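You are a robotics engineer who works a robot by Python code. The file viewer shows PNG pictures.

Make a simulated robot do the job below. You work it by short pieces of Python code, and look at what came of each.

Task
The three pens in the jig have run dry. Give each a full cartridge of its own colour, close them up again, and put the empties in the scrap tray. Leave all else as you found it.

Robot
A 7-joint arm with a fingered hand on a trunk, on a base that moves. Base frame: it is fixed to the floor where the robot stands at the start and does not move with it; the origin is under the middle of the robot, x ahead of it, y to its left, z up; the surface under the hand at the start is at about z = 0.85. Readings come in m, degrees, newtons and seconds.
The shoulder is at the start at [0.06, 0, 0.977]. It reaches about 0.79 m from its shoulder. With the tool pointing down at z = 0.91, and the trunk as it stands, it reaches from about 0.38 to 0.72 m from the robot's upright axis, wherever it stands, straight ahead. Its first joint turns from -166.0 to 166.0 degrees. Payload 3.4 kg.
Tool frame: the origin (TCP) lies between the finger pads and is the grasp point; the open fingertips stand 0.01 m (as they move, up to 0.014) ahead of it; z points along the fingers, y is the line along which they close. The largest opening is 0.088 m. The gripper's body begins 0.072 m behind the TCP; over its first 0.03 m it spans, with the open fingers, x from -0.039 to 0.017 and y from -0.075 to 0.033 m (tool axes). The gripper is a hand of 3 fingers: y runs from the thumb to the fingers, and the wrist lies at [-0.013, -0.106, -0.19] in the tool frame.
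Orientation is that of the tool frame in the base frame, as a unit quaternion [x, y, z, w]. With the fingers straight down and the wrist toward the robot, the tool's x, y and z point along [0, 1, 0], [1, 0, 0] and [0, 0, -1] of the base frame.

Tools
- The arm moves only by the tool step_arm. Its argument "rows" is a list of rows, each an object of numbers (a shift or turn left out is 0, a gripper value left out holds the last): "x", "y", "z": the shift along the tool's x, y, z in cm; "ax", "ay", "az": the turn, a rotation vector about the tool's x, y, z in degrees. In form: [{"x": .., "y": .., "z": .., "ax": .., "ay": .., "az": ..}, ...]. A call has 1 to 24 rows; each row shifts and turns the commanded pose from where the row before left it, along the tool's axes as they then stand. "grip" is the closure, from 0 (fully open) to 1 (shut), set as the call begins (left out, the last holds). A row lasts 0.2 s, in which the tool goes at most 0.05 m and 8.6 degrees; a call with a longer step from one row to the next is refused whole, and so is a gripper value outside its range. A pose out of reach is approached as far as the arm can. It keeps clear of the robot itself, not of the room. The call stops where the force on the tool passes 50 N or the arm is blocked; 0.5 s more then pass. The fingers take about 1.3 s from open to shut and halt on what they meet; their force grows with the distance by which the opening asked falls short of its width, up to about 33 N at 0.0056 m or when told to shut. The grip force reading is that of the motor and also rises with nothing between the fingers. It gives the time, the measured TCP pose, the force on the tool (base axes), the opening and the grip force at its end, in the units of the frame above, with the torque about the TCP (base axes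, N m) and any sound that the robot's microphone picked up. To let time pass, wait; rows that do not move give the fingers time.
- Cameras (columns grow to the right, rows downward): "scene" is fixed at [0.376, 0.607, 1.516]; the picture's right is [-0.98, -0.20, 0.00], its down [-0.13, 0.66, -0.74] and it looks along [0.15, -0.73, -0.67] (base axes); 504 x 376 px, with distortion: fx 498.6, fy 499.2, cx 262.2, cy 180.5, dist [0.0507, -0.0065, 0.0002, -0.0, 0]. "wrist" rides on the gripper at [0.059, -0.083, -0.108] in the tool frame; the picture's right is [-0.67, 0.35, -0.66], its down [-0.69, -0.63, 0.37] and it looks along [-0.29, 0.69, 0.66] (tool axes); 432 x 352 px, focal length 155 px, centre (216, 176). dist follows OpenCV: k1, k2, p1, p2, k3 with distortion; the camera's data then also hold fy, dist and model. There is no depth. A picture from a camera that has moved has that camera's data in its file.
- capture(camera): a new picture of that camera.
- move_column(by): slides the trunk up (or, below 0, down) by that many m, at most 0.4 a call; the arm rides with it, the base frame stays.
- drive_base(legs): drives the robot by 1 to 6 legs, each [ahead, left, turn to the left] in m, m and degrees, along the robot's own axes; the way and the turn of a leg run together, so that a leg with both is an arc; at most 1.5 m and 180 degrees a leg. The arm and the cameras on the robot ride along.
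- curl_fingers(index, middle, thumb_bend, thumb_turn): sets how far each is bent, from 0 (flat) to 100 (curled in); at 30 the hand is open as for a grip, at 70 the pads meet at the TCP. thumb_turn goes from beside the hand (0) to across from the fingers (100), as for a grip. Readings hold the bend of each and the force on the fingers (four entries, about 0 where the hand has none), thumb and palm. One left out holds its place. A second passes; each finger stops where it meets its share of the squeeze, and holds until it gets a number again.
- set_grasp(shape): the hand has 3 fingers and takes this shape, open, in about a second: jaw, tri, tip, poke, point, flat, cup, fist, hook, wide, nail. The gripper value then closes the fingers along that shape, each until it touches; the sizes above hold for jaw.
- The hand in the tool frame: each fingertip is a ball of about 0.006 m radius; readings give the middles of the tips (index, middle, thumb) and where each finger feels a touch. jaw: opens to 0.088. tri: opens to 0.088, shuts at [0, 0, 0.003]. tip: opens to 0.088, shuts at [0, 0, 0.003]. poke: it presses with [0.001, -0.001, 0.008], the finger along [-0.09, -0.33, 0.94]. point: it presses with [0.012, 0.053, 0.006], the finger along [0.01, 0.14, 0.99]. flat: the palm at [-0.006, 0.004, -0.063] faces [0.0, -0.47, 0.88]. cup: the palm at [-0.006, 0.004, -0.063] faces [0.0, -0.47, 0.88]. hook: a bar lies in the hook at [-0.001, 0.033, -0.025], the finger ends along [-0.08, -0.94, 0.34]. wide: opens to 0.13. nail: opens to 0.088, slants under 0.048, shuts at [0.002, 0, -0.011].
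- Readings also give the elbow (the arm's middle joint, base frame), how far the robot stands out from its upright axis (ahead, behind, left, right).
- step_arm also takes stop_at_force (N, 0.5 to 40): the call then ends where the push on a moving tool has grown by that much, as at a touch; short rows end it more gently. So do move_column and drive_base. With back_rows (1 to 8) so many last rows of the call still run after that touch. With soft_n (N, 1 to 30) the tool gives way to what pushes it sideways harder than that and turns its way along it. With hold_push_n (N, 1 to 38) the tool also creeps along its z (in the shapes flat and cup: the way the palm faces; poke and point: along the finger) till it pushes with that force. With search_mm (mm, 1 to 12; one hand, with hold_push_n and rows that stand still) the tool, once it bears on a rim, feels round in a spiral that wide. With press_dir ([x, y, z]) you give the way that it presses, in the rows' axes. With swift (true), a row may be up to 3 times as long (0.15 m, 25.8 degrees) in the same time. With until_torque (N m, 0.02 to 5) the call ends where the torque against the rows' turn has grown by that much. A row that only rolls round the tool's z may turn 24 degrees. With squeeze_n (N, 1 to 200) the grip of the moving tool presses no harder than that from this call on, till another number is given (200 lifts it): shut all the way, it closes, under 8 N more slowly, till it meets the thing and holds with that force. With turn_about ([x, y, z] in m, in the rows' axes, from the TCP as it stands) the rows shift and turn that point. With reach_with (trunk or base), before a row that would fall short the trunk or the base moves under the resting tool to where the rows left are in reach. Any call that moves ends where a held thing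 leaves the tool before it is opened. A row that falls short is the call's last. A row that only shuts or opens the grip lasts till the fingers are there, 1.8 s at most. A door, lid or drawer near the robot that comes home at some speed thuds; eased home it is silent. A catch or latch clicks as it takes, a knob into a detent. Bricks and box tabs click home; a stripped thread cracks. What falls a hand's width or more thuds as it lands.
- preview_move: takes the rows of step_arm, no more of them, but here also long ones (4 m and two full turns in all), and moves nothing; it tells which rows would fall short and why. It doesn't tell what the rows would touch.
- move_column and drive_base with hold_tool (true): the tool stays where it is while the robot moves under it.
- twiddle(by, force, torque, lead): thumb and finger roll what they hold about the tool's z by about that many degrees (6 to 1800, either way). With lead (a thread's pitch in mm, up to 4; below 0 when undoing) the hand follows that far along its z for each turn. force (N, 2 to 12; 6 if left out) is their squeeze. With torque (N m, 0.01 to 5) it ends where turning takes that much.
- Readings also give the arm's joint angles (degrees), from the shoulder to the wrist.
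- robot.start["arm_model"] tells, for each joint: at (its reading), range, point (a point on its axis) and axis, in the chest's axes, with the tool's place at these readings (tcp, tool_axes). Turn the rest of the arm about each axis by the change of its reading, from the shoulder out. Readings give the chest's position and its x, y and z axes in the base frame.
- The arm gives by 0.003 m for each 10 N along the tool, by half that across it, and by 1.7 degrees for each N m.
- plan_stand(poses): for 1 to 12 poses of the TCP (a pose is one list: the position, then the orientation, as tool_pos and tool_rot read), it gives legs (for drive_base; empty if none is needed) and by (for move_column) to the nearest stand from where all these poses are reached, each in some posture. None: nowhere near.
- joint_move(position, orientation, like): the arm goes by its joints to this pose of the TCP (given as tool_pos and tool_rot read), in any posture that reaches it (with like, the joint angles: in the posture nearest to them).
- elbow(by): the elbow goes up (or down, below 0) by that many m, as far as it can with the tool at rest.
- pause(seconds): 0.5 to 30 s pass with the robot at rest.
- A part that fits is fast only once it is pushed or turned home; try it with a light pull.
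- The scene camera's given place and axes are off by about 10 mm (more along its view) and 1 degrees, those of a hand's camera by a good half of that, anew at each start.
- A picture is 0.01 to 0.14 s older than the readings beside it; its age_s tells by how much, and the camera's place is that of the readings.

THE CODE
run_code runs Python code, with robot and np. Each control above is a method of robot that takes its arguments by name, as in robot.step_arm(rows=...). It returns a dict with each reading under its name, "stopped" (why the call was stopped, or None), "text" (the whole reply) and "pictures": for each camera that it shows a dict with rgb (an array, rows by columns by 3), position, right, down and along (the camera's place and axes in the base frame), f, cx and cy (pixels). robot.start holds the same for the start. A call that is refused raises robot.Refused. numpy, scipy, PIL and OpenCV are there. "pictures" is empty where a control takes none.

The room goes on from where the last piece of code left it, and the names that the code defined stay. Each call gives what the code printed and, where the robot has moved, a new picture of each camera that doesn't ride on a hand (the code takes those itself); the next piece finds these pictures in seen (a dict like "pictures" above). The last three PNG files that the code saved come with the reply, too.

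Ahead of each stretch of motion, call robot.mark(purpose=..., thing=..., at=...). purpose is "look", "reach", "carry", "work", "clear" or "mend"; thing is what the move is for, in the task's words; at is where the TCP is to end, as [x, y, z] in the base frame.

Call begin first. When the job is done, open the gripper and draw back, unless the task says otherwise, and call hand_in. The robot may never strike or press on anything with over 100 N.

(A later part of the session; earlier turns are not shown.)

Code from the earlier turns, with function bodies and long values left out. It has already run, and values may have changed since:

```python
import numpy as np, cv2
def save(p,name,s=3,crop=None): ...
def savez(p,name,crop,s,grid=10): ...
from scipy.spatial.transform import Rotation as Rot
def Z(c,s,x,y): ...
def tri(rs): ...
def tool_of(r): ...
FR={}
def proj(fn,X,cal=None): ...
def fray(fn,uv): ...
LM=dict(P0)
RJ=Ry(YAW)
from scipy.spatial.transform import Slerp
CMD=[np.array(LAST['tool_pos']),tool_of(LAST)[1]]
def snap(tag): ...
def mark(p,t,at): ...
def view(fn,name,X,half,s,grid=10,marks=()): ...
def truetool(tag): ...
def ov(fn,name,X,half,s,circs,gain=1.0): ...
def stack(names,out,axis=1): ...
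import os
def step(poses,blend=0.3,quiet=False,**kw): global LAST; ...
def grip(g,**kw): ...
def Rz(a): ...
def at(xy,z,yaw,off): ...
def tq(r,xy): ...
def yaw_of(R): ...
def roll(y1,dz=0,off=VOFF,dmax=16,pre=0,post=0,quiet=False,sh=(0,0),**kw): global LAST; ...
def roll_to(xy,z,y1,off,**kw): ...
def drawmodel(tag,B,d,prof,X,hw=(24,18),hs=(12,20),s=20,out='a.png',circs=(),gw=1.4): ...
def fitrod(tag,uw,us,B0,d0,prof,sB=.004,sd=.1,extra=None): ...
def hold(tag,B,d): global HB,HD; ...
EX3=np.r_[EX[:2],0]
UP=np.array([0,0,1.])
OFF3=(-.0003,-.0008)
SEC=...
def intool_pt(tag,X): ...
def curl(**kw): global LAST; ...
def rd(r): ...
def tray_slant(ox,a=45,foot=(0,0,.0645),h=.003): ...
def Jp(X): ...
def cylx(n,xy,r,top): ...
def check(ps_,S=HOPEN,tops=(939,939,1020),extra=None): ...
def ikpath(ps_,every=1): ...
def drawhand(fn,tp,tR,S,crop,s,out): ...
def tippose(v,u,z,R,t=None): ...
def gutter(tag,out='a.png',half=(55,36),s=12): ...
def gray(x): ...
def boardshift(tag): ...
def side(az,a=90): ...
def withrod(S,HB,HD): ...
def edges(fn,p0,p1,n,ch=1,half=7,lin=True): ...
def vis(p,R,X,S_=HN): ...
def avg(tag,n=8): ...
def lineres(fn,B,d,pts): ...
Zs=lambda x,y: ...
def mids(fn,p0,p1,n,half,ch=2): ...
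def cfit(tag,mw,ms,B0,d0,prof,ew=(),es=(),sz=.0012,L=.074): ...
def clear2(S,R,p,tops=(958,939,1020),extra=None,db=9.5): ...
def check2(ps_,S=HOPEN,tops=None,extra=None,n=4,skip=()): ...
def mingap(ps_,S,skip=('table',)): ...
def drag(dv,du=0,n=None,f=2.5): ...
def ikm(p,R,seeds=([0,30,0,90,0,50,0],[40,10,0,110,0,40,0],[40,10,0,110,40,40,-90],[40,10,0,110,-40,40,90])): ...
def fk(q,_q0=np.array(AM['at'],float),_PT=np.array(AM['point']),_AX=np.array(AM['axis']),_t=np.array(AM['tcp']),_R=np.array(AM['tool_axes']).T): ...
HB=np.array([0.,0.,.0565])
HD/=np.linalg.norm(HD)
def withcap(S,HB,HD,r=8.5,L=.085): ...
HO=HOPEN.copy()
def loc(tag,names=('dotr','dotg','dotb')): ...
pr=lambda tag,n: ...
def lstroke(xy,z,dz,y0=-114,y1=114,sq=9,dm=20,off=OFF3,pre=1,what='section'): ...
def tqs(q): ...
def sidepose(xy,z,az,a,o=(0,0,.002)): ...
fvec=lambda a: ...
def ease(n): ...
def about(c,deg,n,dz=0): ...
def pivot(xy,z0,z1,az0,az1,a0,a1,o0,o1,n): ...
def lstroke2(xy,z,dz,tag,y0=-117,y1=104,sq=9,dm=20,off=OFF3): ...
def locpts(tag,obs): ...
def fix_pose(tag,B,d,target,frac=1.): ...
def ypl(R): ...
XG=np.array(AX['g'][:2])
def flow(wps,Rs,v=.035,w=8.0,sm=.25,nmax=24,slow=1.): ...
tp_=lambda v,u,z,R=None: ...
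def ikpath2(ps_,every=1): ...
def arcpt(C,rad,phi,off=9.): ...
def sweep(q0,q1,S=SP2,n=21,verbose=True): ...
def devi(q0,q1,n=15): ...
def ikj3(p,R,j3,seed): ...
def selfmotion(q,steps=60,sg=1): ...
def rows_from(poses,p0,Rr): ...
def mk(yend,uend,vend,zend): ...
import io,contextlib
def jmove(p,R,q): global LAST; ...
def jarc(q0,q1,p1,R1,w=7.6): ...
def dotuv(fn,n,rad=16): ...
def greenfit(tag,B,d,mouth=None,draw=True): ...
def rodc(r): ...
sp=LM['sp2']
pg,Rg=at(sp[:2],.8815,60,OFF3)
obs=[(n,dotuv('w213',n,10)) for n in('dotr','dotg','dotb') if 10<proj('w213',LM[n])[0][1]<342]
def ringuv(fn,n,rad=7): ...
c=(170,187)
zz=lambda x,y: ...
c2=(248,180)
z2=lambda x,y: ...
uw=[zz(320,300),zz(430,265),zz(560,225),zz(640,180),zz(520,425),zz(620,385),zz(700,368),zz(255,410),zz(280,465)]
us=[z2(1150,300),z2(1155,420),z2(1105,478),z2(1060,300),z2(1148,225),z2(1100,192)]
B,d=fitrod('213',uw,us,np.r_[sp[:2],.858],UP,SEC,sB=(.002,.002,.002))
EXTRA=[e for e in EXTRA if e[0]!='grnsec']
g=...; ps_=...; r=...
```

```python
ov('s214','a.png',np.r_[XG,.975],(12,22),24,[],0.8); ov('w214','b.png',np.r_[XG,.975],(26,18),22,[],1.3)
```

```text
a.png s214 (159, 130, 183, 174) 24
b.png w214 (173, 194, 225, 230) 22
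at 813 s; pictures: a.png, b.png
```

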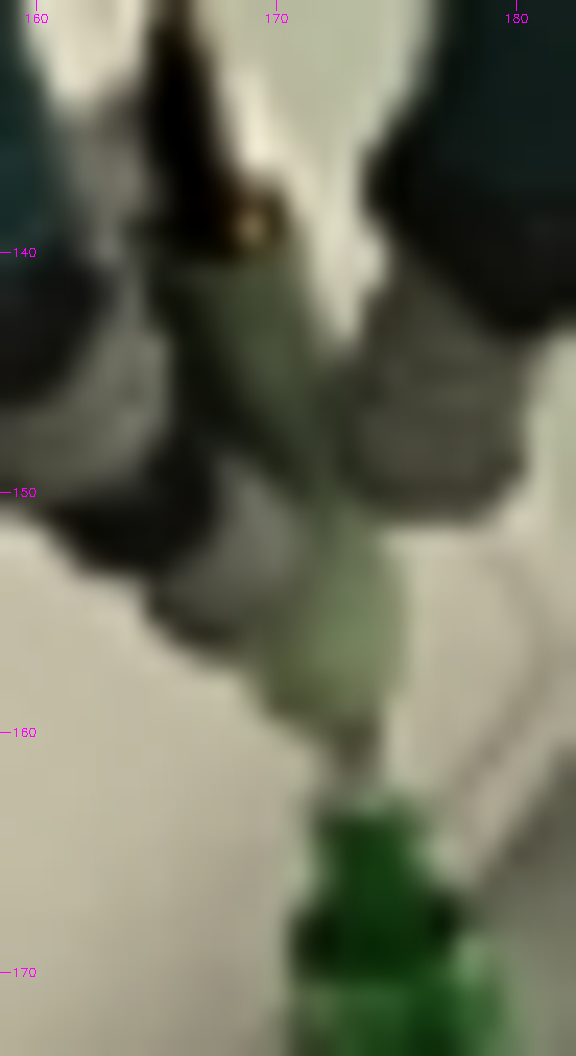

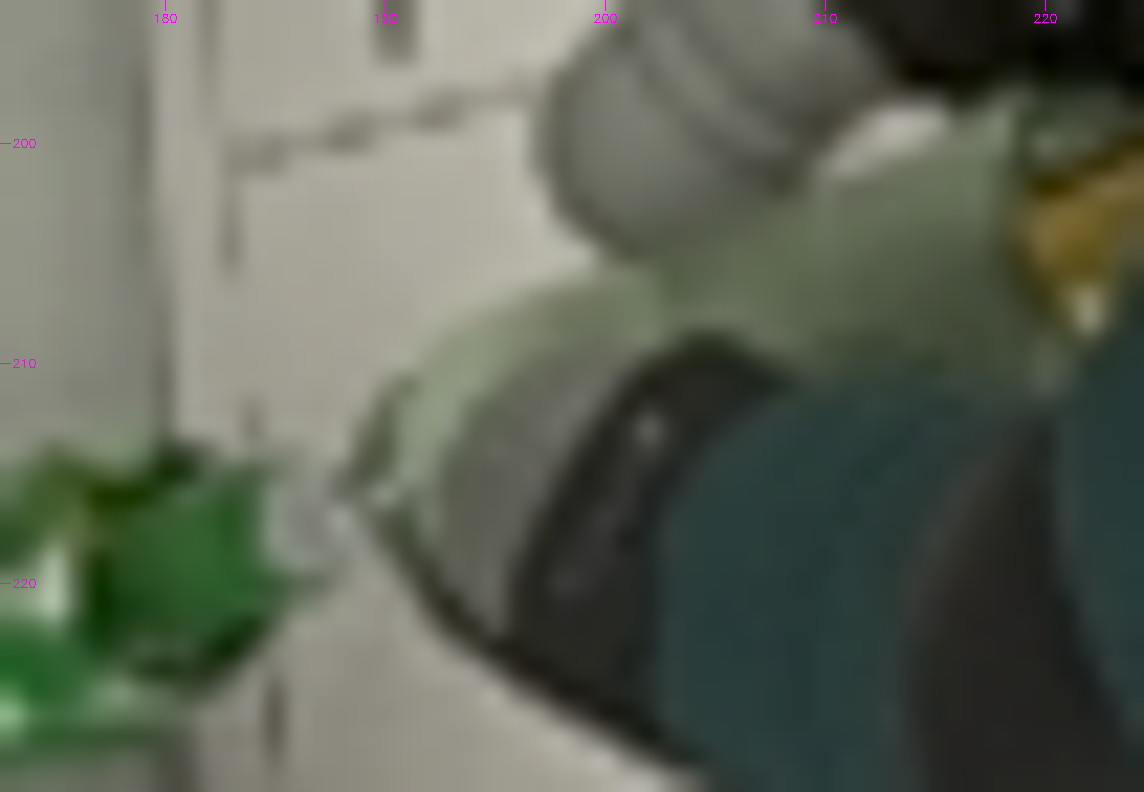

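```python
zz=lambda x,y:Z((173,194),22,x,y); z2=lambda x,y:Z((159,130),24,x,y)
uw=[zz(352,450),zz(395,380),zz(450,325),zz(520,285),zz(590,265),zz(860,178),zz(930,138),zz(1000,95)]
us=[z2(408,610),z2(400,680),z2(385,545),z2(312,290),z2(300,230),z2(250,680),z2(290,728),z2(330,738)]
tp,tR=truetool('214')
B,d=fitrod('214',uw,us,tp+tR@HB,tR@HD,SEC,sB=(.003,.003,.001)); hold('214',B,d); print(Jp(B))
ct,e=tri([fray('s214',z2(362,805)),fray('w214',zz(290,525))]); print('shoulder',Jp(ct),e)
drawmodel('214',B,d,SEC,tp-[0,0,.02],hw=(36,26),hs=(14,24),s=14,circs=[(np.r_[XG,.939],.0051),(np.r_[XG,.951],.0034)])
```

```text
B [ 0.6474 -0.014   0.9626] lean deg [3.4 1.4] res [ 0.1 -0.3 -0.   0.2 -0.  -0.3 -0.   0.2  0.1 -0.  -0.2  0.  -0.  -0.3  0.1  0.4] sd [0.36 0.27 0.52 0.8  0.51]
in tool: foot [-1.   0.2 23.2] axis [-0.021  0.065 -0.998]
[  0.7622  -0.0805 962.6038]
shoulder [ -0.4575   0.0704 951.5316] [np.float64(0.00013213638018630413), np.float64(0.00013213638018629958)]
c1.png w214 (157, 188, 229, 240) 14
c2.png s214 (158, 132, 186, 180) 14
at 813 s; pictures: a.png
```

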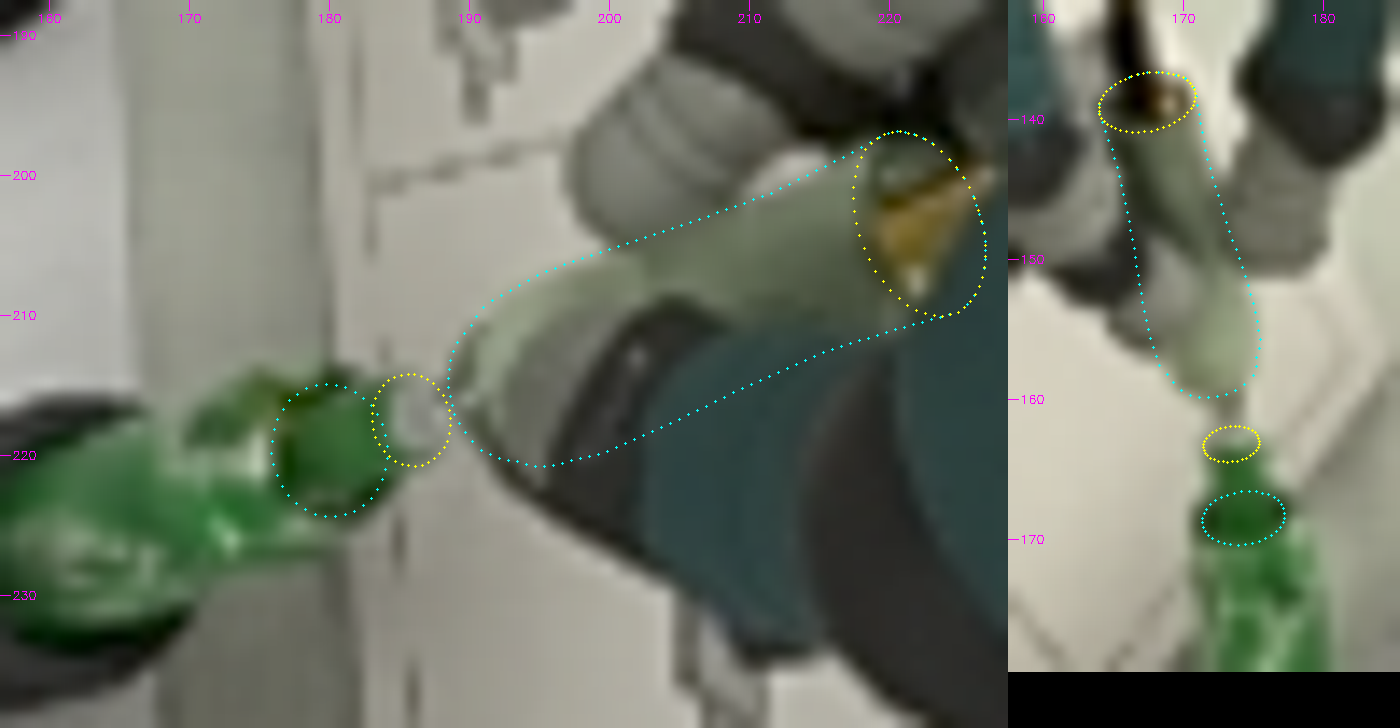

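```python
p,R=fix_pose('214',B,d,np.r_[XG-.0002*EX3[:2],.9600],.9)
r=step([(p,R)]+[(p-[0,0,z],R) for z in(.004,.009,.014,.018,.021,.023,.025)],stop_at_force=2.5,blend=0); rd(r); rodc(r)
snap('215'); avg('215',3); loc('215'); tp,tR=truetool('215'); print(Jp(tp+tR@HB))
drawmodel('215',tp+tR@HB,tR@HD,SEC,tp-[0,0,.02],hw=(36,26),hs=(14,24),s=14,circs=[(np.r_[XG,.939],.0051)])
```

```text
t 814.9 pos [ 0.6436 -0.0137  0.9617] cmd [ 0.6438 -0.0134  0.9617] rot [-0.2 -3.3 50. ] F [0.0, -0.8, 1.2] M [-0.01, 0.02, 0.04] gap 0.006 gf 6.3 ff [2.3, 3.1, 0.1, 0.0, 5.7, 0.0] stopped stopped in row 8: the force on the tool changed by as much as was asked; the commanded pose now lies on the row's line, as far along as the tool got {}
t 814.9 bend [69.0, 68.0, 67.0, 100.0] ff [2.3, 3.1, 0.1, 0.0, 5.7, 0.0] F [0.0, -0.8, 1.2] tips [[4.2, 6.4, 3.1], [-10.1, 8.9, 2.6], [0.4, -9.0, 2.3]] touch [[2.2, 3.3, 2.7], [-6.5, 6.0, 3.4], [-1.6, -4.5, 2.6]] stopped in row 8: the force on the tool changed by as much as was asked; the commanded pose now lies on the row's line, as far along as the tool got 
rod [-2.4  1.5] contact angles [22, 132, -82] z [np.float64(2.7), np.float64(3.4), np.float64(2.6)]
['dotr', 'dotg', 'dotb'] 215 d [ 0.6  0.2 -0.5 -0.1 -0.1  0.9] cost 1.7 [ 0.6442 -0.0135  0.9612]
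[ -0.4939   0.068  938.1256]
c1.png w215 (157, 189, 229, 241) 14
c2.png s215 (161, 143, 189, 191) 14
at 815 s; pictures: scene, a.png
```

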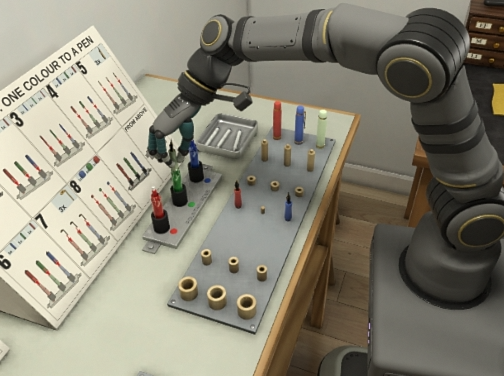

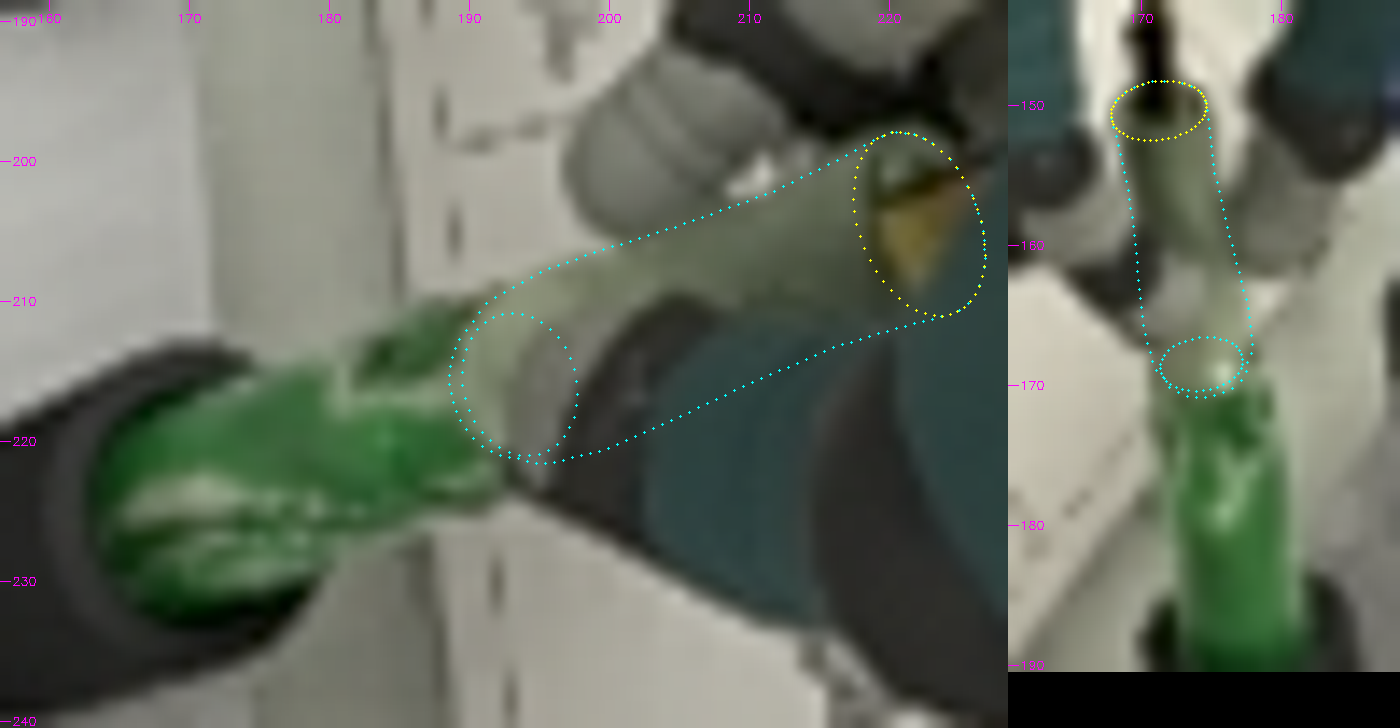

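```python
def start_thread(xy,y1,dz=-.001):
    p0,R0=CMD[0].copy(),CMD[1].copy(); c=np.r_[xy,p0[2]]; y0=yaw_of(R0); D=y1-y0; n=int(np.ceil(abs(D)/7.9))+1; w=np.ones(n); w[0]=w[-1]=.5; s=np.cumsum(w)/w.sum()
    Rv=Rz(y0)@RJ; o=R0.T@(c-p0); sl=Slerp([0,1],Rot.from_matrix([R0,Rv])); out=[]
    for x in s:
        R=Rz(D*x)@sl(float(np.clip((x-.5)*2,0,1))).as_matrix(); out.append((c+[0,0,dz*min(1,x*1.5)]-R@o,R))
    return out
mark('work','green pen section: screw on',np.r_[XG,.958])
ps_=start_thread(XG,-100); print(len(ps_)); check2(ps_,HO,skip=('pen1',),n=3)
r=step(ps_,blend=0); rd(r); print(tq(r,XG),r['joint angles'])
snap('216'); avg('216',3); ov('w216','a.png',np.r_[XG,.95],(36,26),14,[(np.r_[XG,.939],.0065)],1.3); view('s216','b.png',np.r_[XG,.96],25,14)
```

```text
20
[(22.6, 'pen0', [0, -31, -7], 17), (27.1, 'pen2', [6, 32, -10], 19), (56.6, 'sock1', [0, -22, 2], 9)]
t 819.4 pos [ 0.6506 -0.013   0.961 ] cmd [ 0.6494 -0.0126  0.9608] rot [  -0.2   -0.2 -100.3] F [1.5, -4.5, 1.8] M [-0.02, -0.01, 0.02] gap 0.0088 gf 6.4 ff [6.1, 4.7, 0.1, 0.1, 4.2, 0.1] stopped None {}
t 819.4 bend [69.0, 67.0, 66.0, 100.0] ff [6.1, 4.7, 0.1, 0.1, 4.2, 0.1] F [1.5, -4.5, 1.8] tips [[5.1, 7.4, 2.9], [-10.1, 8.9, 2.6], [1.3, -8.1, 1.2]] touch [[3.6, 6.9, 3.0], [-7.1, 5.7, 3.0], [0.4, -4.7, 2.2]] None 
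('torque about pen 0.001', 'F tool', array([ 2.9,  3.7, -1.8]), 'pen in tool', array([-3.4,  2. ])) [-37.6, 56.6, -70.1, 56.6, 14.6, 96.3, 92.1]
a.png w216 (165, 187, 237, 239) 14
b.png s216 (147, 134, 197, 184) 14
at 819 s; pictures: scene, a.png, b.png
```

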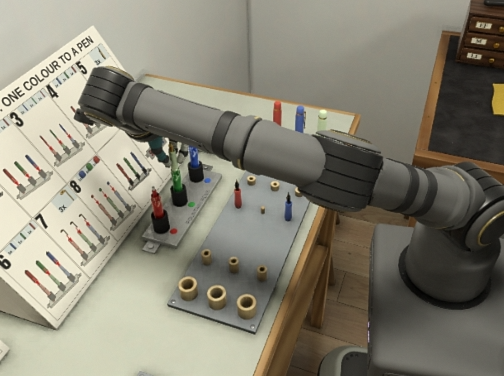

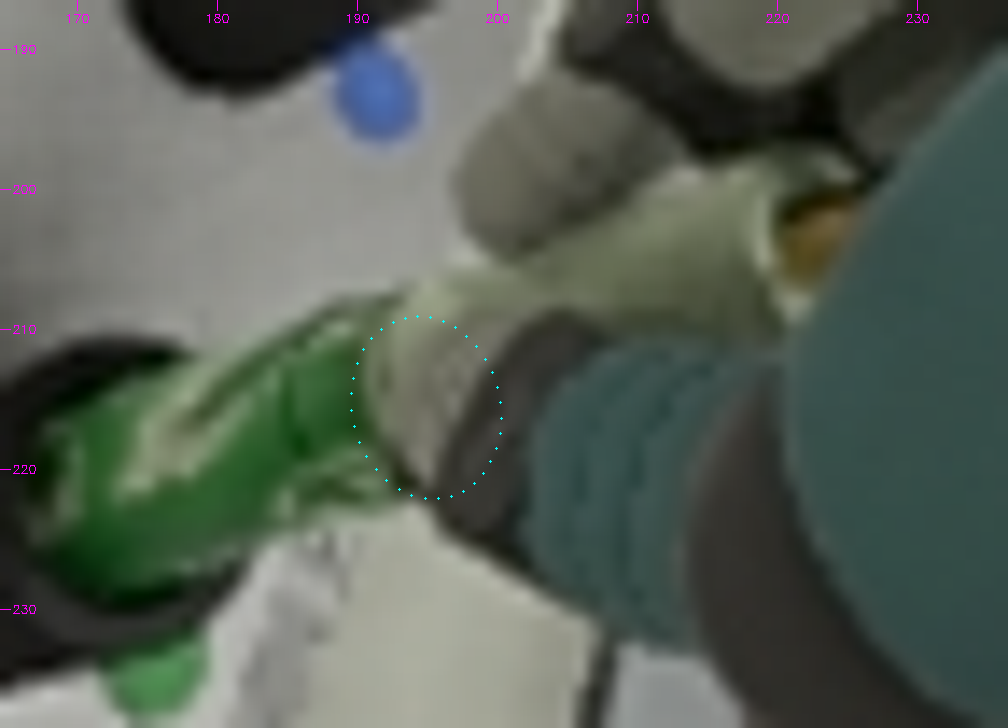

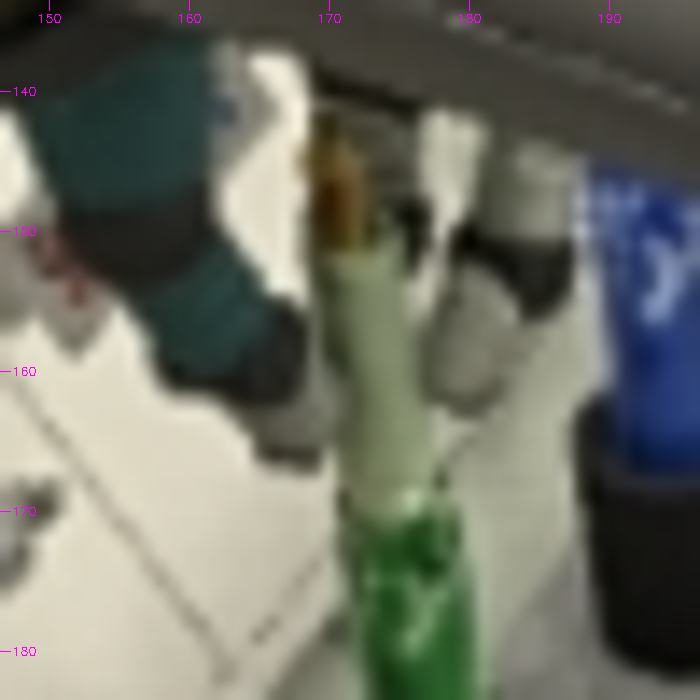

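```python
def cstroke(xy,z,dz=-.0006,y0=112,y1=-112,sq=9,dm=20,off=OFF3,tag=None,**kw):
    r=roll_to(xy,z,y0,off,grip=.72,pre=1,quiet=True,dmax=23.5,squeeze_n=sq); t=(r['clock'],r['wrist_force'],r['stopped'],'reach' in r['text'],tq(r,xy)[4].tolist())
    if tag: snap(tag+'o')
    r=grip(1.0,quiet=True); print('open',t,'shut',r['wrist_force'],[r['finger forces'][k] for k in(0,1,4)],r['finger_gap'])
    if tag: snap(tag+'a')
    r=roll(y1,dz=dz,dmax=dm,off=off,quiet=True,**kw); print('   ',r['clock'],r['tool_pos'],round(yaw_of(tool_of(r)[1])),r['wrist_force'],[r['finger forces'][k] for k in(0,1,4)],np.round(np.array(r['fingertips'])*1000).astype(int).tolist(),tq(r,xy)[0],r['stopped'],'reach' in r['text'],r.get('heard',''),np.round(r['joint angles']).astype(int))
    if r['stopped'] and 'measured' in r['stopped']: CMD[0],CMD[1]=tool_of(r)
    if tag: snap(tag)
    return r
def pair(tags,out='b.png'):
    for i,t in enumerate(tags): savez(FR['w'+t]['p'],'t%d.png'%i,(180,187,235,230),8,10)
    stack(['t%d.png'%i for i in range(len(tags))],out)
    for i in range(len(tags)): os.remove('t%d.png'%i)
r=cstroke(XG,.9595,tag='217')
if not r['stopped'] and np.linalg.norm(r['wrist_force'])<8: r=cstroke(XG,.959,tag='218')
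pair(['217a','217','218a','218'])
view('s218','a.png',np.r_[XG,.96],25,14)
```

```text
open (823.9, [-0.3, -0.2, -0.4], None, False, [1.0, -3.2]) shut [-0.3, -0.6, -0.8] [5.1, 0.8, 6.1] 0.0048
    828.6 [0.6479, -0.0155, 0.9579] -112 [-1.7, -3.1, -0.6] [8.9, 4.0, 6.4] [[6, 7, 4], [-9, 5, 2], [2, -10, 3]] torque about pen 0.003 None False  [-30  59 -66  47  15 106 102]
open (832.7, [0.2, -0.5, -0.7], None, False, [-1.1, -0.5]) shut [-0.8, 0.7, -0.6] [0.8, 1.0, 1.4] 0.0094
    837.4 [0.6473, -0.014, 0.9577] -112 [0.3, -0.5, -0.5] [5.5, 2.8, 5.3] [[5, 9, 3], [-10, 6, 3], [0, -11, 2]] torque about pen 0.030 None False  [-31  59 -66  48  15 106 103]
a.png s218 (147, 134, 197, 184) 14
at 837 s; pictures: scene, b.png, a.png
```

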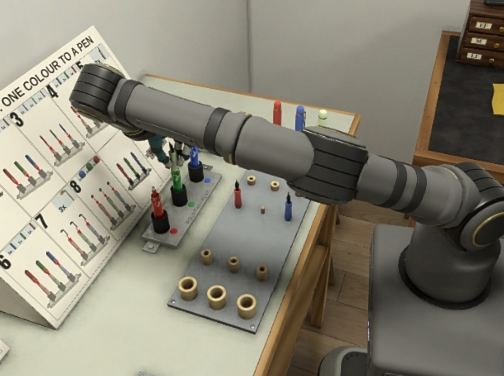

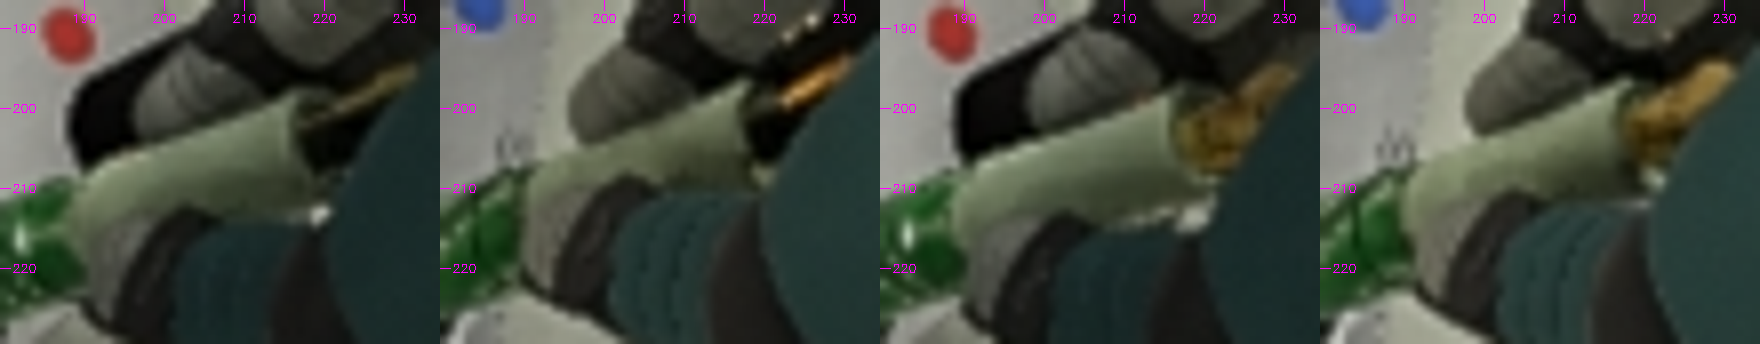

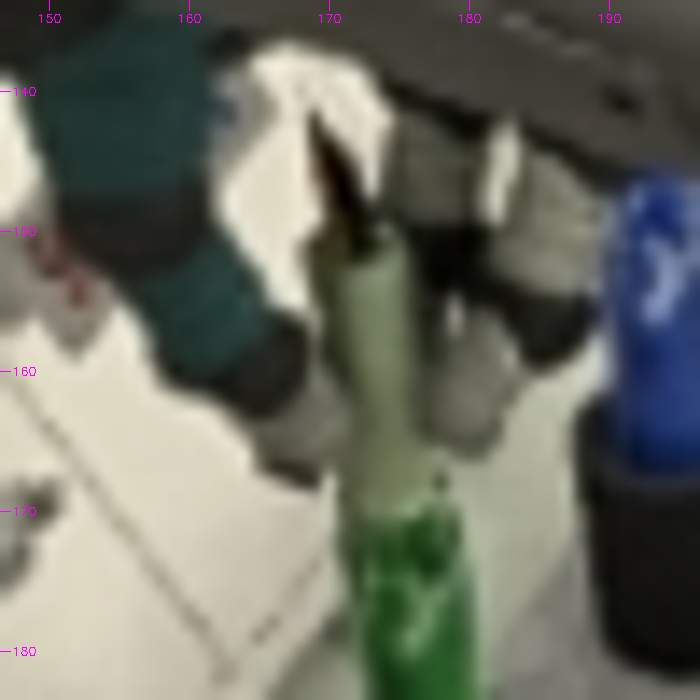

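```python
for i,t in enumerate(('219','220','221')):
    r=cstroke(XG,.959-.0004*i,tag=t)
    if r['stopped'] or np.linalg.norm(r['wrist_force'])>8: break
pair(['219a','219','220a','220'],'a.png'); pair(['221a','221'],'c.png')
view('s221','b.png',np.r_[XG,.96],25,14)
```

```text
open (841.2, [0.4, 0.5, -0.3], None, False, [0.3, 0.3]) shut [-0.8, 0.2, 1.1] [3.3, 1.6, 5.2] 0.0044
    846.1 [0.6467, -0.0141, 0.96] -112 [3.3, -3.0, 0.3] [9.4, 3.9, 8.1] [[5, 8, 2], [-8, 6, 2], [0, -10, 2]] torque about pen 0.031 None False  [-30  59 -65  46  15 106 103]
open (850.2, [-0.8, 0.0, -0.3], None, False, [-2.1, 0.7]) shut [0.1, -1.5, 0.1] [5.0, 1.5, 7.1] 0.0029
    854.9 [0.6479, -0.0146, 0.9599] -112 [4.6, -2.3, 0.2] [9.6, 2.7, 9.4] [[5, 7, 4], [-11, 7, 3], [1, -10, 2]] torque about pen 0.001 None False  [-29  58 -63  46  13 106 104]
open (859.5, [0.1, -0.4, 0.3], None, False, [-0.5, -1.5]) shut [-2.4, 0.2, 0.4] [5.9, 1.1, 5.6] 0.0048
    864.3 [0.6464, -0.0159, 0.9577] -112 [0.5, -4.6, 0.1] [7.3, 3.7, 6.6] [[7, 4, 4], [-9, 6, 4], [2, -11, 2]] torque about pen -0.018 None False  [-29  57 -61  47  11 106 105]
b.png s221 (147, 134, 197, 184) 14
at 864 s; pictures: scene, a.png, c.png, b.png
```

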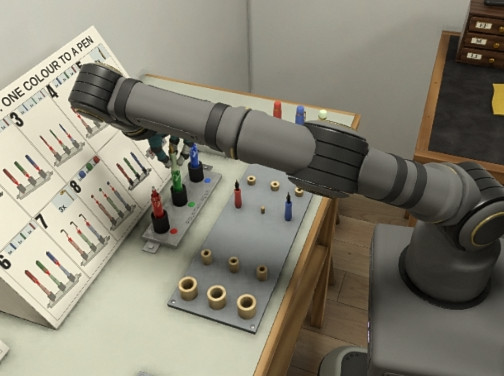

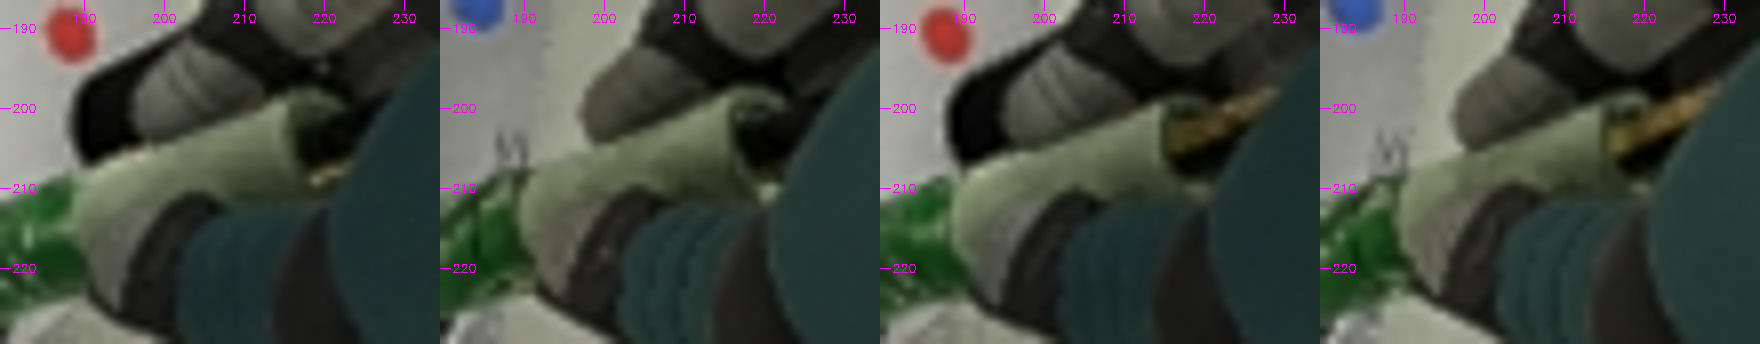

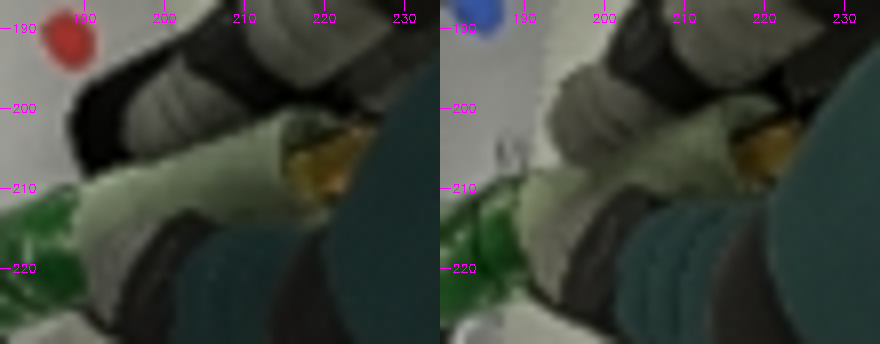

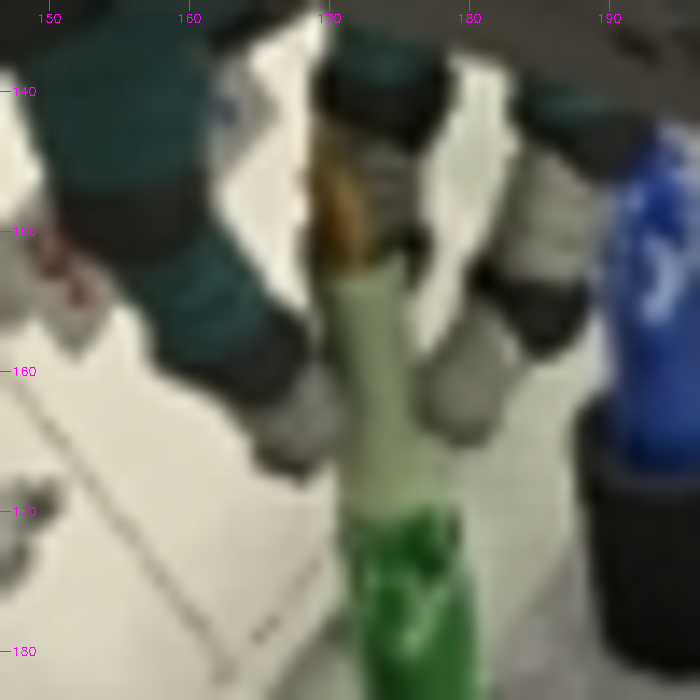

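```python
r=cstroke(XG,.958,tag='222',sq=10,dm=18,y1=-112,off=(-.0008,-.0005))
pair(['222a','222'],'c.png')
view('s222','b.png',np.r_[XG,.96],25,14)
# the green nib as first found
print([k for k in FR if k.startswith('s') and k[1:4].isdigit()==False or (k.startswith('s') and len(k)<4)][:200])
```

```text
open (869.1, [0.1, 0.7, 0.0], None, False, [-0.0, -0.7]) shut [-3.3, -1.4, 0.5] [6.0, 1.4, 7.9] 0.0036
    875.1 [0.6491, -0.0155, 0.9587] -112 [0.9, -4.5, 1.1] [11.2, 5.1, 8.4] [[5, 7, 4], [-10, 8, 4], [-2, -9, 2]] torque about pen 0.071 None False  [-26  54 -49  46   3 106 108]
b.png s222 (147, 134, 197, 184) 14
['s0', 's1', 's2', 's3', 's4', 's5', 's6', 's7', 's8', 's9', 's10', 's11', 's12', 's13', 's14', 's15', 's16', 's17', 's18', 's19', 's20', 's21', 's22', 's23', 's24', 's25', 's26', 's27', 's28', 's29', 's30', 's31', 's32', 's33', 's34', 's35', 's36', 's37', 's38', 's39', 's40', 's41', 's42', 's43', 's44', 's45_12', 's45_24', 's45_36', 's46', 's47', 's48', 's49', 's50_12', 's50_24', 's50_36', 's50_48', 's51', 's52', 's53', 's54', 's55', 's56_-10', 's56_2', 's56_14', 's56_26', 's57', 's58', 's59', 's60', 's61', 's62', 's63', 's64', 's65_0', 's65_1', 's65', 's66_0', 's66_1', 's66_2', 's66', 's67', 's68_0', 's68b1', 's68_1', 's68b2', 's68_2', 's68', 's69', 's70b0', 's70_0', 's70b1', 's70_1', 's70b2', 's70_2', 's70', 's71', 's72b0', 's72_0', 's72', 's73', 's74', 's75', 's76', 's77', 's78', 's79', 's80', 's81', 's82', 's83', 's84', 's85', 's86', 's87', 's88', 's89', 's90', 's91', 's92', 's93', 's94', 's95', 's96', 's97', 's98', 's99']
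at 875 s; pictures: scene, c.png, b.png
```

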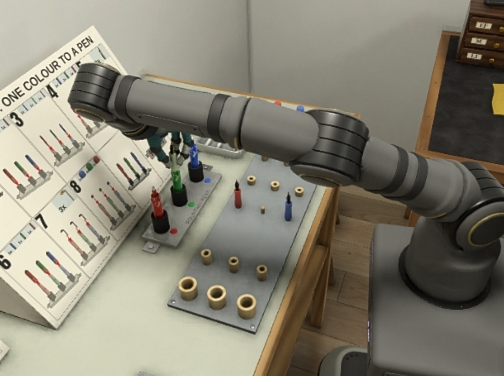

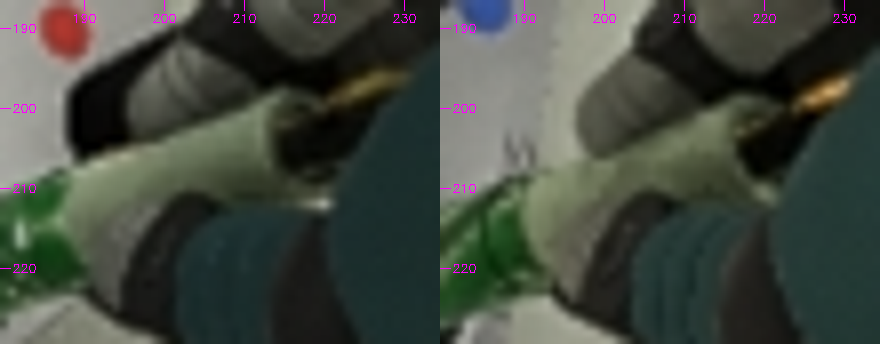

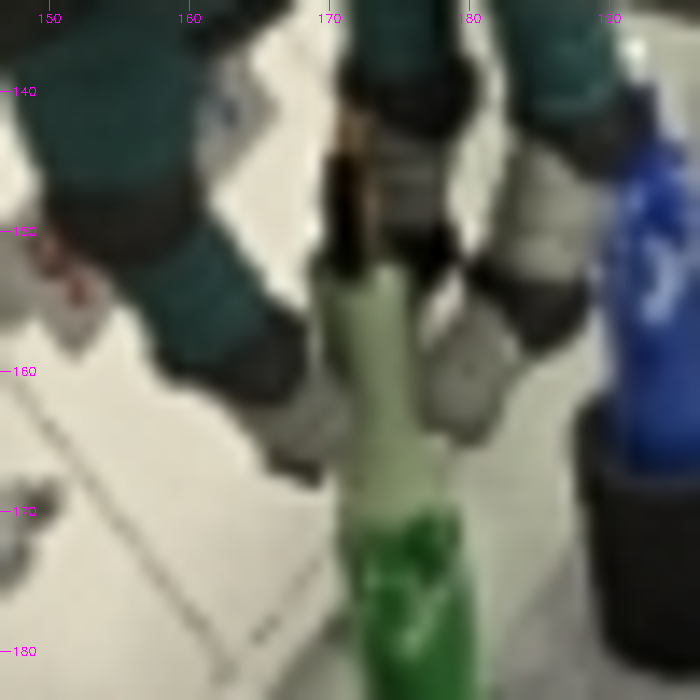

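```python
def snug(xy,z,tag,y0=15,dy=-36,sq=24,off=(-.0012,-.0006),tl=.12):
    r=roll_to(xy,z,y0,off,grip=.72,pre=1,quiet=True,dmax=23.5,squeeze_n=sq); snap(tag+'o'); loc(tag+'o'); e=intool_pt(tag+'o',np.r_[xy,z])
    r=grip(1.0,quiet=True); rd(r); print(tq(r,xy)); snap(tag+'a')
    r=roll(y0+dy,dz=0,dmax=6,off=off,quiet=True,until_torque=tl); rd(r); print(round(yaw_of(tool_of(r)[1])),tq(r,xy),r['text'][-200:] if 'torque' in r['text'] else '')
    snap(tag); return r
r=snug(XG,.9575,'223')
pair(['223o','223a','223'],'c.png')
for i,t in enumerate(('223o','223a','223')): view('s'+t,'t%d.png'%i,np.r_[XG,.975],(12,22),14)
stack(['t0.png','t1.png','t2.png'],'b.png')
for i in range(3): os.remove('t%d.png'%i)
```

```text
['dotr', 'dotg', 'dotb'] 223o d [-0.4 -0.3 -1.3 -0.   0.   0.3] cost 1.3 [ 0.6472 -0.011   0.9563]
in tool [-2.7 -0.8 -1.2]
t 881.7 bend [71.0, 69.0, 66.0, 100.0] ff [8.5, 6.9, 0.0, 0.1, 13.2, 0.1] F [-1.7, 2.7, -0.3] tips [[4.1, 4.8, 2.2], [-10.7, 8.3, 3.3], [0.9, -9.0, 2.6]] touch [[0.6, 1.6, 2.1], [-7.0, 5.6, 3.2], [-1.1, -5.5, 2.3]] None 
('torque about pen 0.017', 'F tool', array([ 2.9, -1.4,  0.3]), 'pen in tool', array([-3.7, -0.6]))
t 883.8 bend [71.0, 70.0, 71.0, 99.0] ff [0.0, 8.5, 0.0, 0.0, 0.0, 0.1] F [8.4, -0.4, -0.7] tips [[5.3, 2.4, 3.5], [-6.1, 5.6, 3.1], [6.7, 2.0, -1.1]] touch [None, [-5.7, 3.7, 3.3], None] None 
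-21 ('torque about pen 0.024', 'F tool', array([3.9, 7.4, 0.8]), 'pen in tool', array([-2.6, -3.4])) 
t0.png s223o (159, 130, 183, 174) 14
t1.png s223a (159, 130, 183, 174) 14
t2.png s223 (159, 130, 183, 174) 14
at 884 s; pictures: scene, c.png, b.png
```

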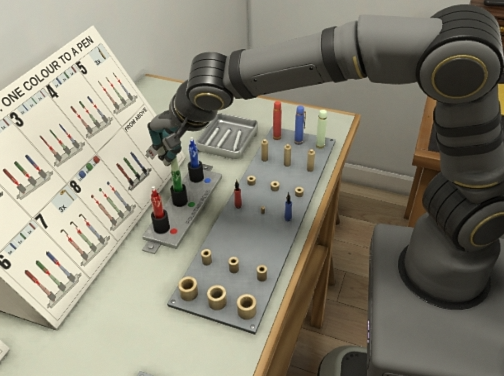

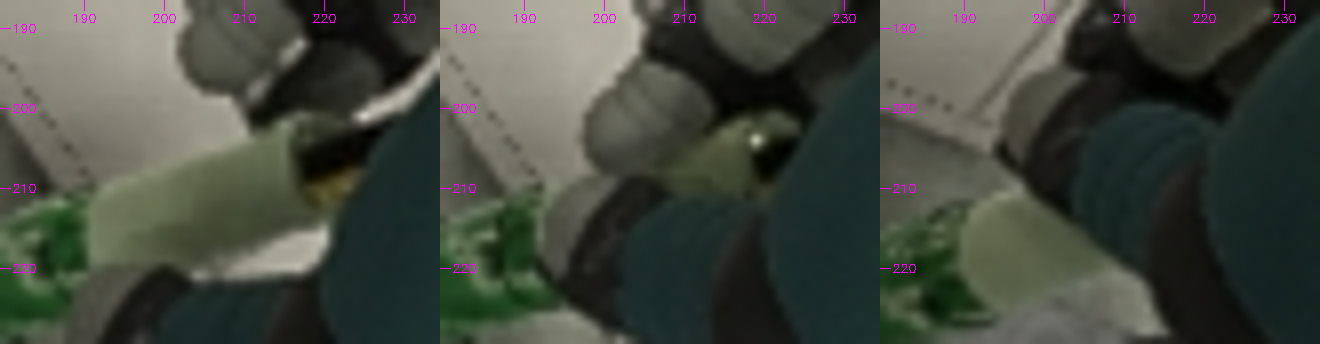

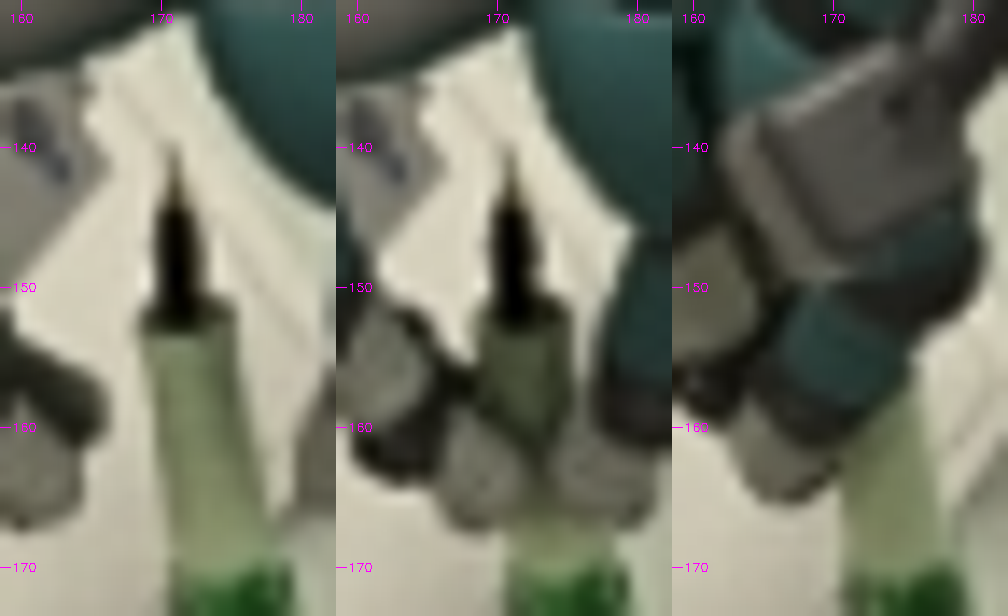

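```python
mark('mend','green pen section: let go after the slip',CMD[0])
r=grip(.72); rd(r); tp,tR=tool_of(r); print(CMD[0],tp,yaw_of(CMD[1]),yaw_of(tR))
snap('224'); avg('224',4); loc('224'); intool_pt('224',np.r_[XG,.957])
# find earlier scene frames with the green section still tight and uncapped
for k,f in FR.items():
    if k.startswith('s') and f['cam']=='scene':
        j=Jp(f['tp'])
        if np.hypot(j[0],j[1])<12 and 945<j[2]<1100: print(k,np.round(j),round(yaw_of(f['tR'])),end=' | ')
view('s224','b.png',np.r_[XG,.975],(14,24),14)
```

```text
t 885.4 pos [ 0.6483 -0.0121  0.9588] cmd [ 0.648  -0.0123  0.9575] rot [  0.   -0.4 -21.1] F [-0.4, 0.1, -0.2] M [0.01, 0.01, -0.01] gap 0.0236 gf 0.0 ff [0.1, 0.0, 0.0, 0.1, 0.1, 0.0] stopped None {}
t 885.4 bend [59.0, 58.0, 59.0, 100.0] ff [0.1, 0.0, 0.0, 0.1, 0.1, 0.0] F [-0.4, 0.1, -0.2] tips [[4.4, 17.8, 3.9], [-8.7, 19.2, 3.5], [0.3, -20.0, 2.7]] touch [] None 
[ 0.648  -0.0123  0.9575] [ 0.6483 -0.0121  0.9588] -21.000000000000025 -21.14494679446837
['dotr', 'dotg', 'dotb'] 224 d [-1.2 -0.3 -0.2 -0.   0.2 -0. ] cost 1.1 [ 0.6471 -0.0124  0.9586]
in tool [-1.4  0.4  1.6]
s38 [  1.   1. 988.] 0 | s39 [  1.   2. 996.] 0 | s42 [  1.  -3. 975.] 0 | s43 [  1.  -0. 975.] 0 | s44 [  0.   1. 977.] 0 | s45_12 [  0.   1. 974.] 12 | s45_24 [ -1.   2. 972.] 24 | s45_36 [  0.   6. 974.] 36 | s46 [  1.  -1. 988.] 0 | s47 [  1.  -1. 956.] -15 | s48 [ -1.  -5. 956.] -15 | s49 [ -1.  -6. 956.] -15 | s50_12 [ -0.  -5. 958.] -3 | s50_24 [  1.  -7. 956.] 9 | s50_36 [  3.  -7. 956.] 21 | s50_48 [  4.  -7. 958.] 33 | s89 [ -3.  -4. 957.] -45 | s90 [ -0.  -2. 956.] -45 | s91 [ -2.   0. 957.] -15 | s92 [ -3.   4. 954.] 5 | s93 [  1.  -4. 957.] -112 | s94 [ -0.   2. 957.] 112 | s95 [  0.   3. 957.] 113 | s96 [ -4.  -8. 956.] -31 | s97 [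 -0.  -4. 956.] -30 | s98 [ -1.   0. 956.] 38 | s99 [ -2.  -0. 957.] 114 | s100_0 [ -1.   0. 958.] 114 | s100_1 [  1.  -2. 960.] 114 | s100_2 [ -1.  -1. 960.] 114 | s100_3 [  0.  -1. 962.] 114 | s101 [ -3.  -1. 963.] 63 | s102 [ -1.  -1. 994.] 114 | s105 [  2.  -0. 979.] 20 | s106 [  1.  -2. 949.] 20 | s107 [  1.  -0. 950.] 20 | s108 [  1.  -0. 978.] 20 | s109 [  2.  -2. 950.] 20 | s110 [  1.  -1. 950.] 20 | s111 [ -0.  -0. 951.] 20 | s112 [  0.   1. 993.] 20 | s146 [  -0.    0. 1008.] 25 | s147 [  -0.    0. 1008.] 25 | s148 [ -5.  -2. 998.] 25 | s149 [ -5.  -2. 998.] 25 | s198 [   5.    3. 1013.] 80 | s199 [  6.   2. 992.] 75 | s200 [  6.   1. 992.] 78 | s201 [  5.   2. 983.] 77 | s202 [  7.   2. 956.] 77 | s214 [ -1.   0. 986.] 50 | s215 [ -3.  -0. 962.] 50 | s216 [  4.   1. 961.] -100 | s217o [ -0.   3. 959.] 112 | s217a [ -1.   1. 960.] 112 | s217 [  1.  -2. 958.] -112 | s218o [ -1.   0. 958.] 112 | s218a [ -1.   0. 958.] 112 | s218 [  1.  -0. 958.] -112 | s219o [  0.  -0. 959.] 112 | s219a [  0.   0. 960.] 112 | s219 [  0.  -0. 960.] -112 | s220o [ -2.  -1. 961.] 112 | s220a [ -2.  -1. 960.] 112 | s220 [  1.  -1. 960.] -112 | s221o [ -1.   1. 959.] 112 | s221a [ -3.   1. 958.] 112 | s221 [  0.  -2. 958.] -112 | s222o [ -0.   1. 960.] 112 | s222a [ -0.   1. 960.] 112 | s222 [  3.  -1. 959.] -112 | s223o [  0.   3. 958.] 15 | s223a [ -0.   4. 958.] 15 | s223 [  4.   1. 959.] -21 | s224 [  1.   2. 959.] -21 | b.png s224 (157, 128, 185, 176) 14
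at 885 s; pictures: scene, b.png
```

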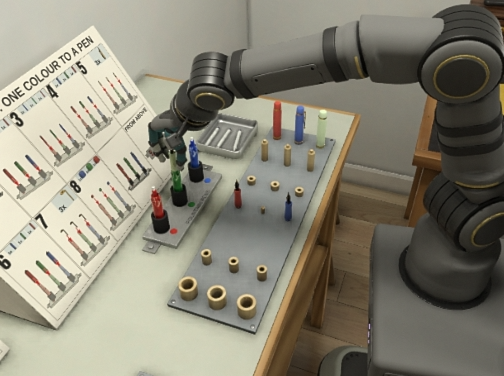

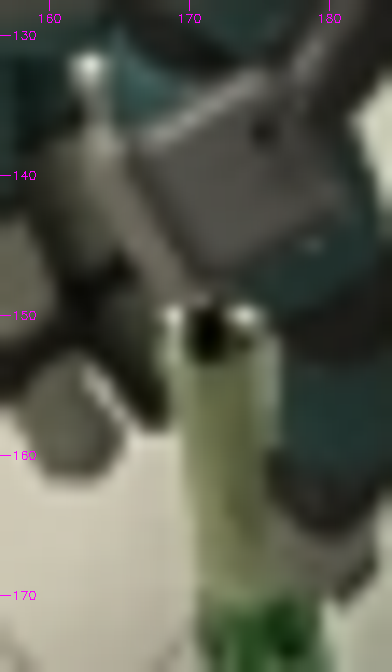

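```python
def scn(tags,X,out='b.png',half=(10,20),s=14):
    with contextlib.redirect_stdout(io.StringIO()):
        for i,t in enumerate(tags): view('s'+t,'t%d.png'%i,X,half,s)
    stack(['t%d.png'%i for i in range(len(tags))],out)
    for i in range(len(tags)): os.remove('t%d.png'%i)
scn(['46','74','80','86','88','223o'],np.r_[XG,.975])
pair(['47','91','224','223o'],'c.png')
```

```text
at 885 s; pictures: b.png, c.png
```

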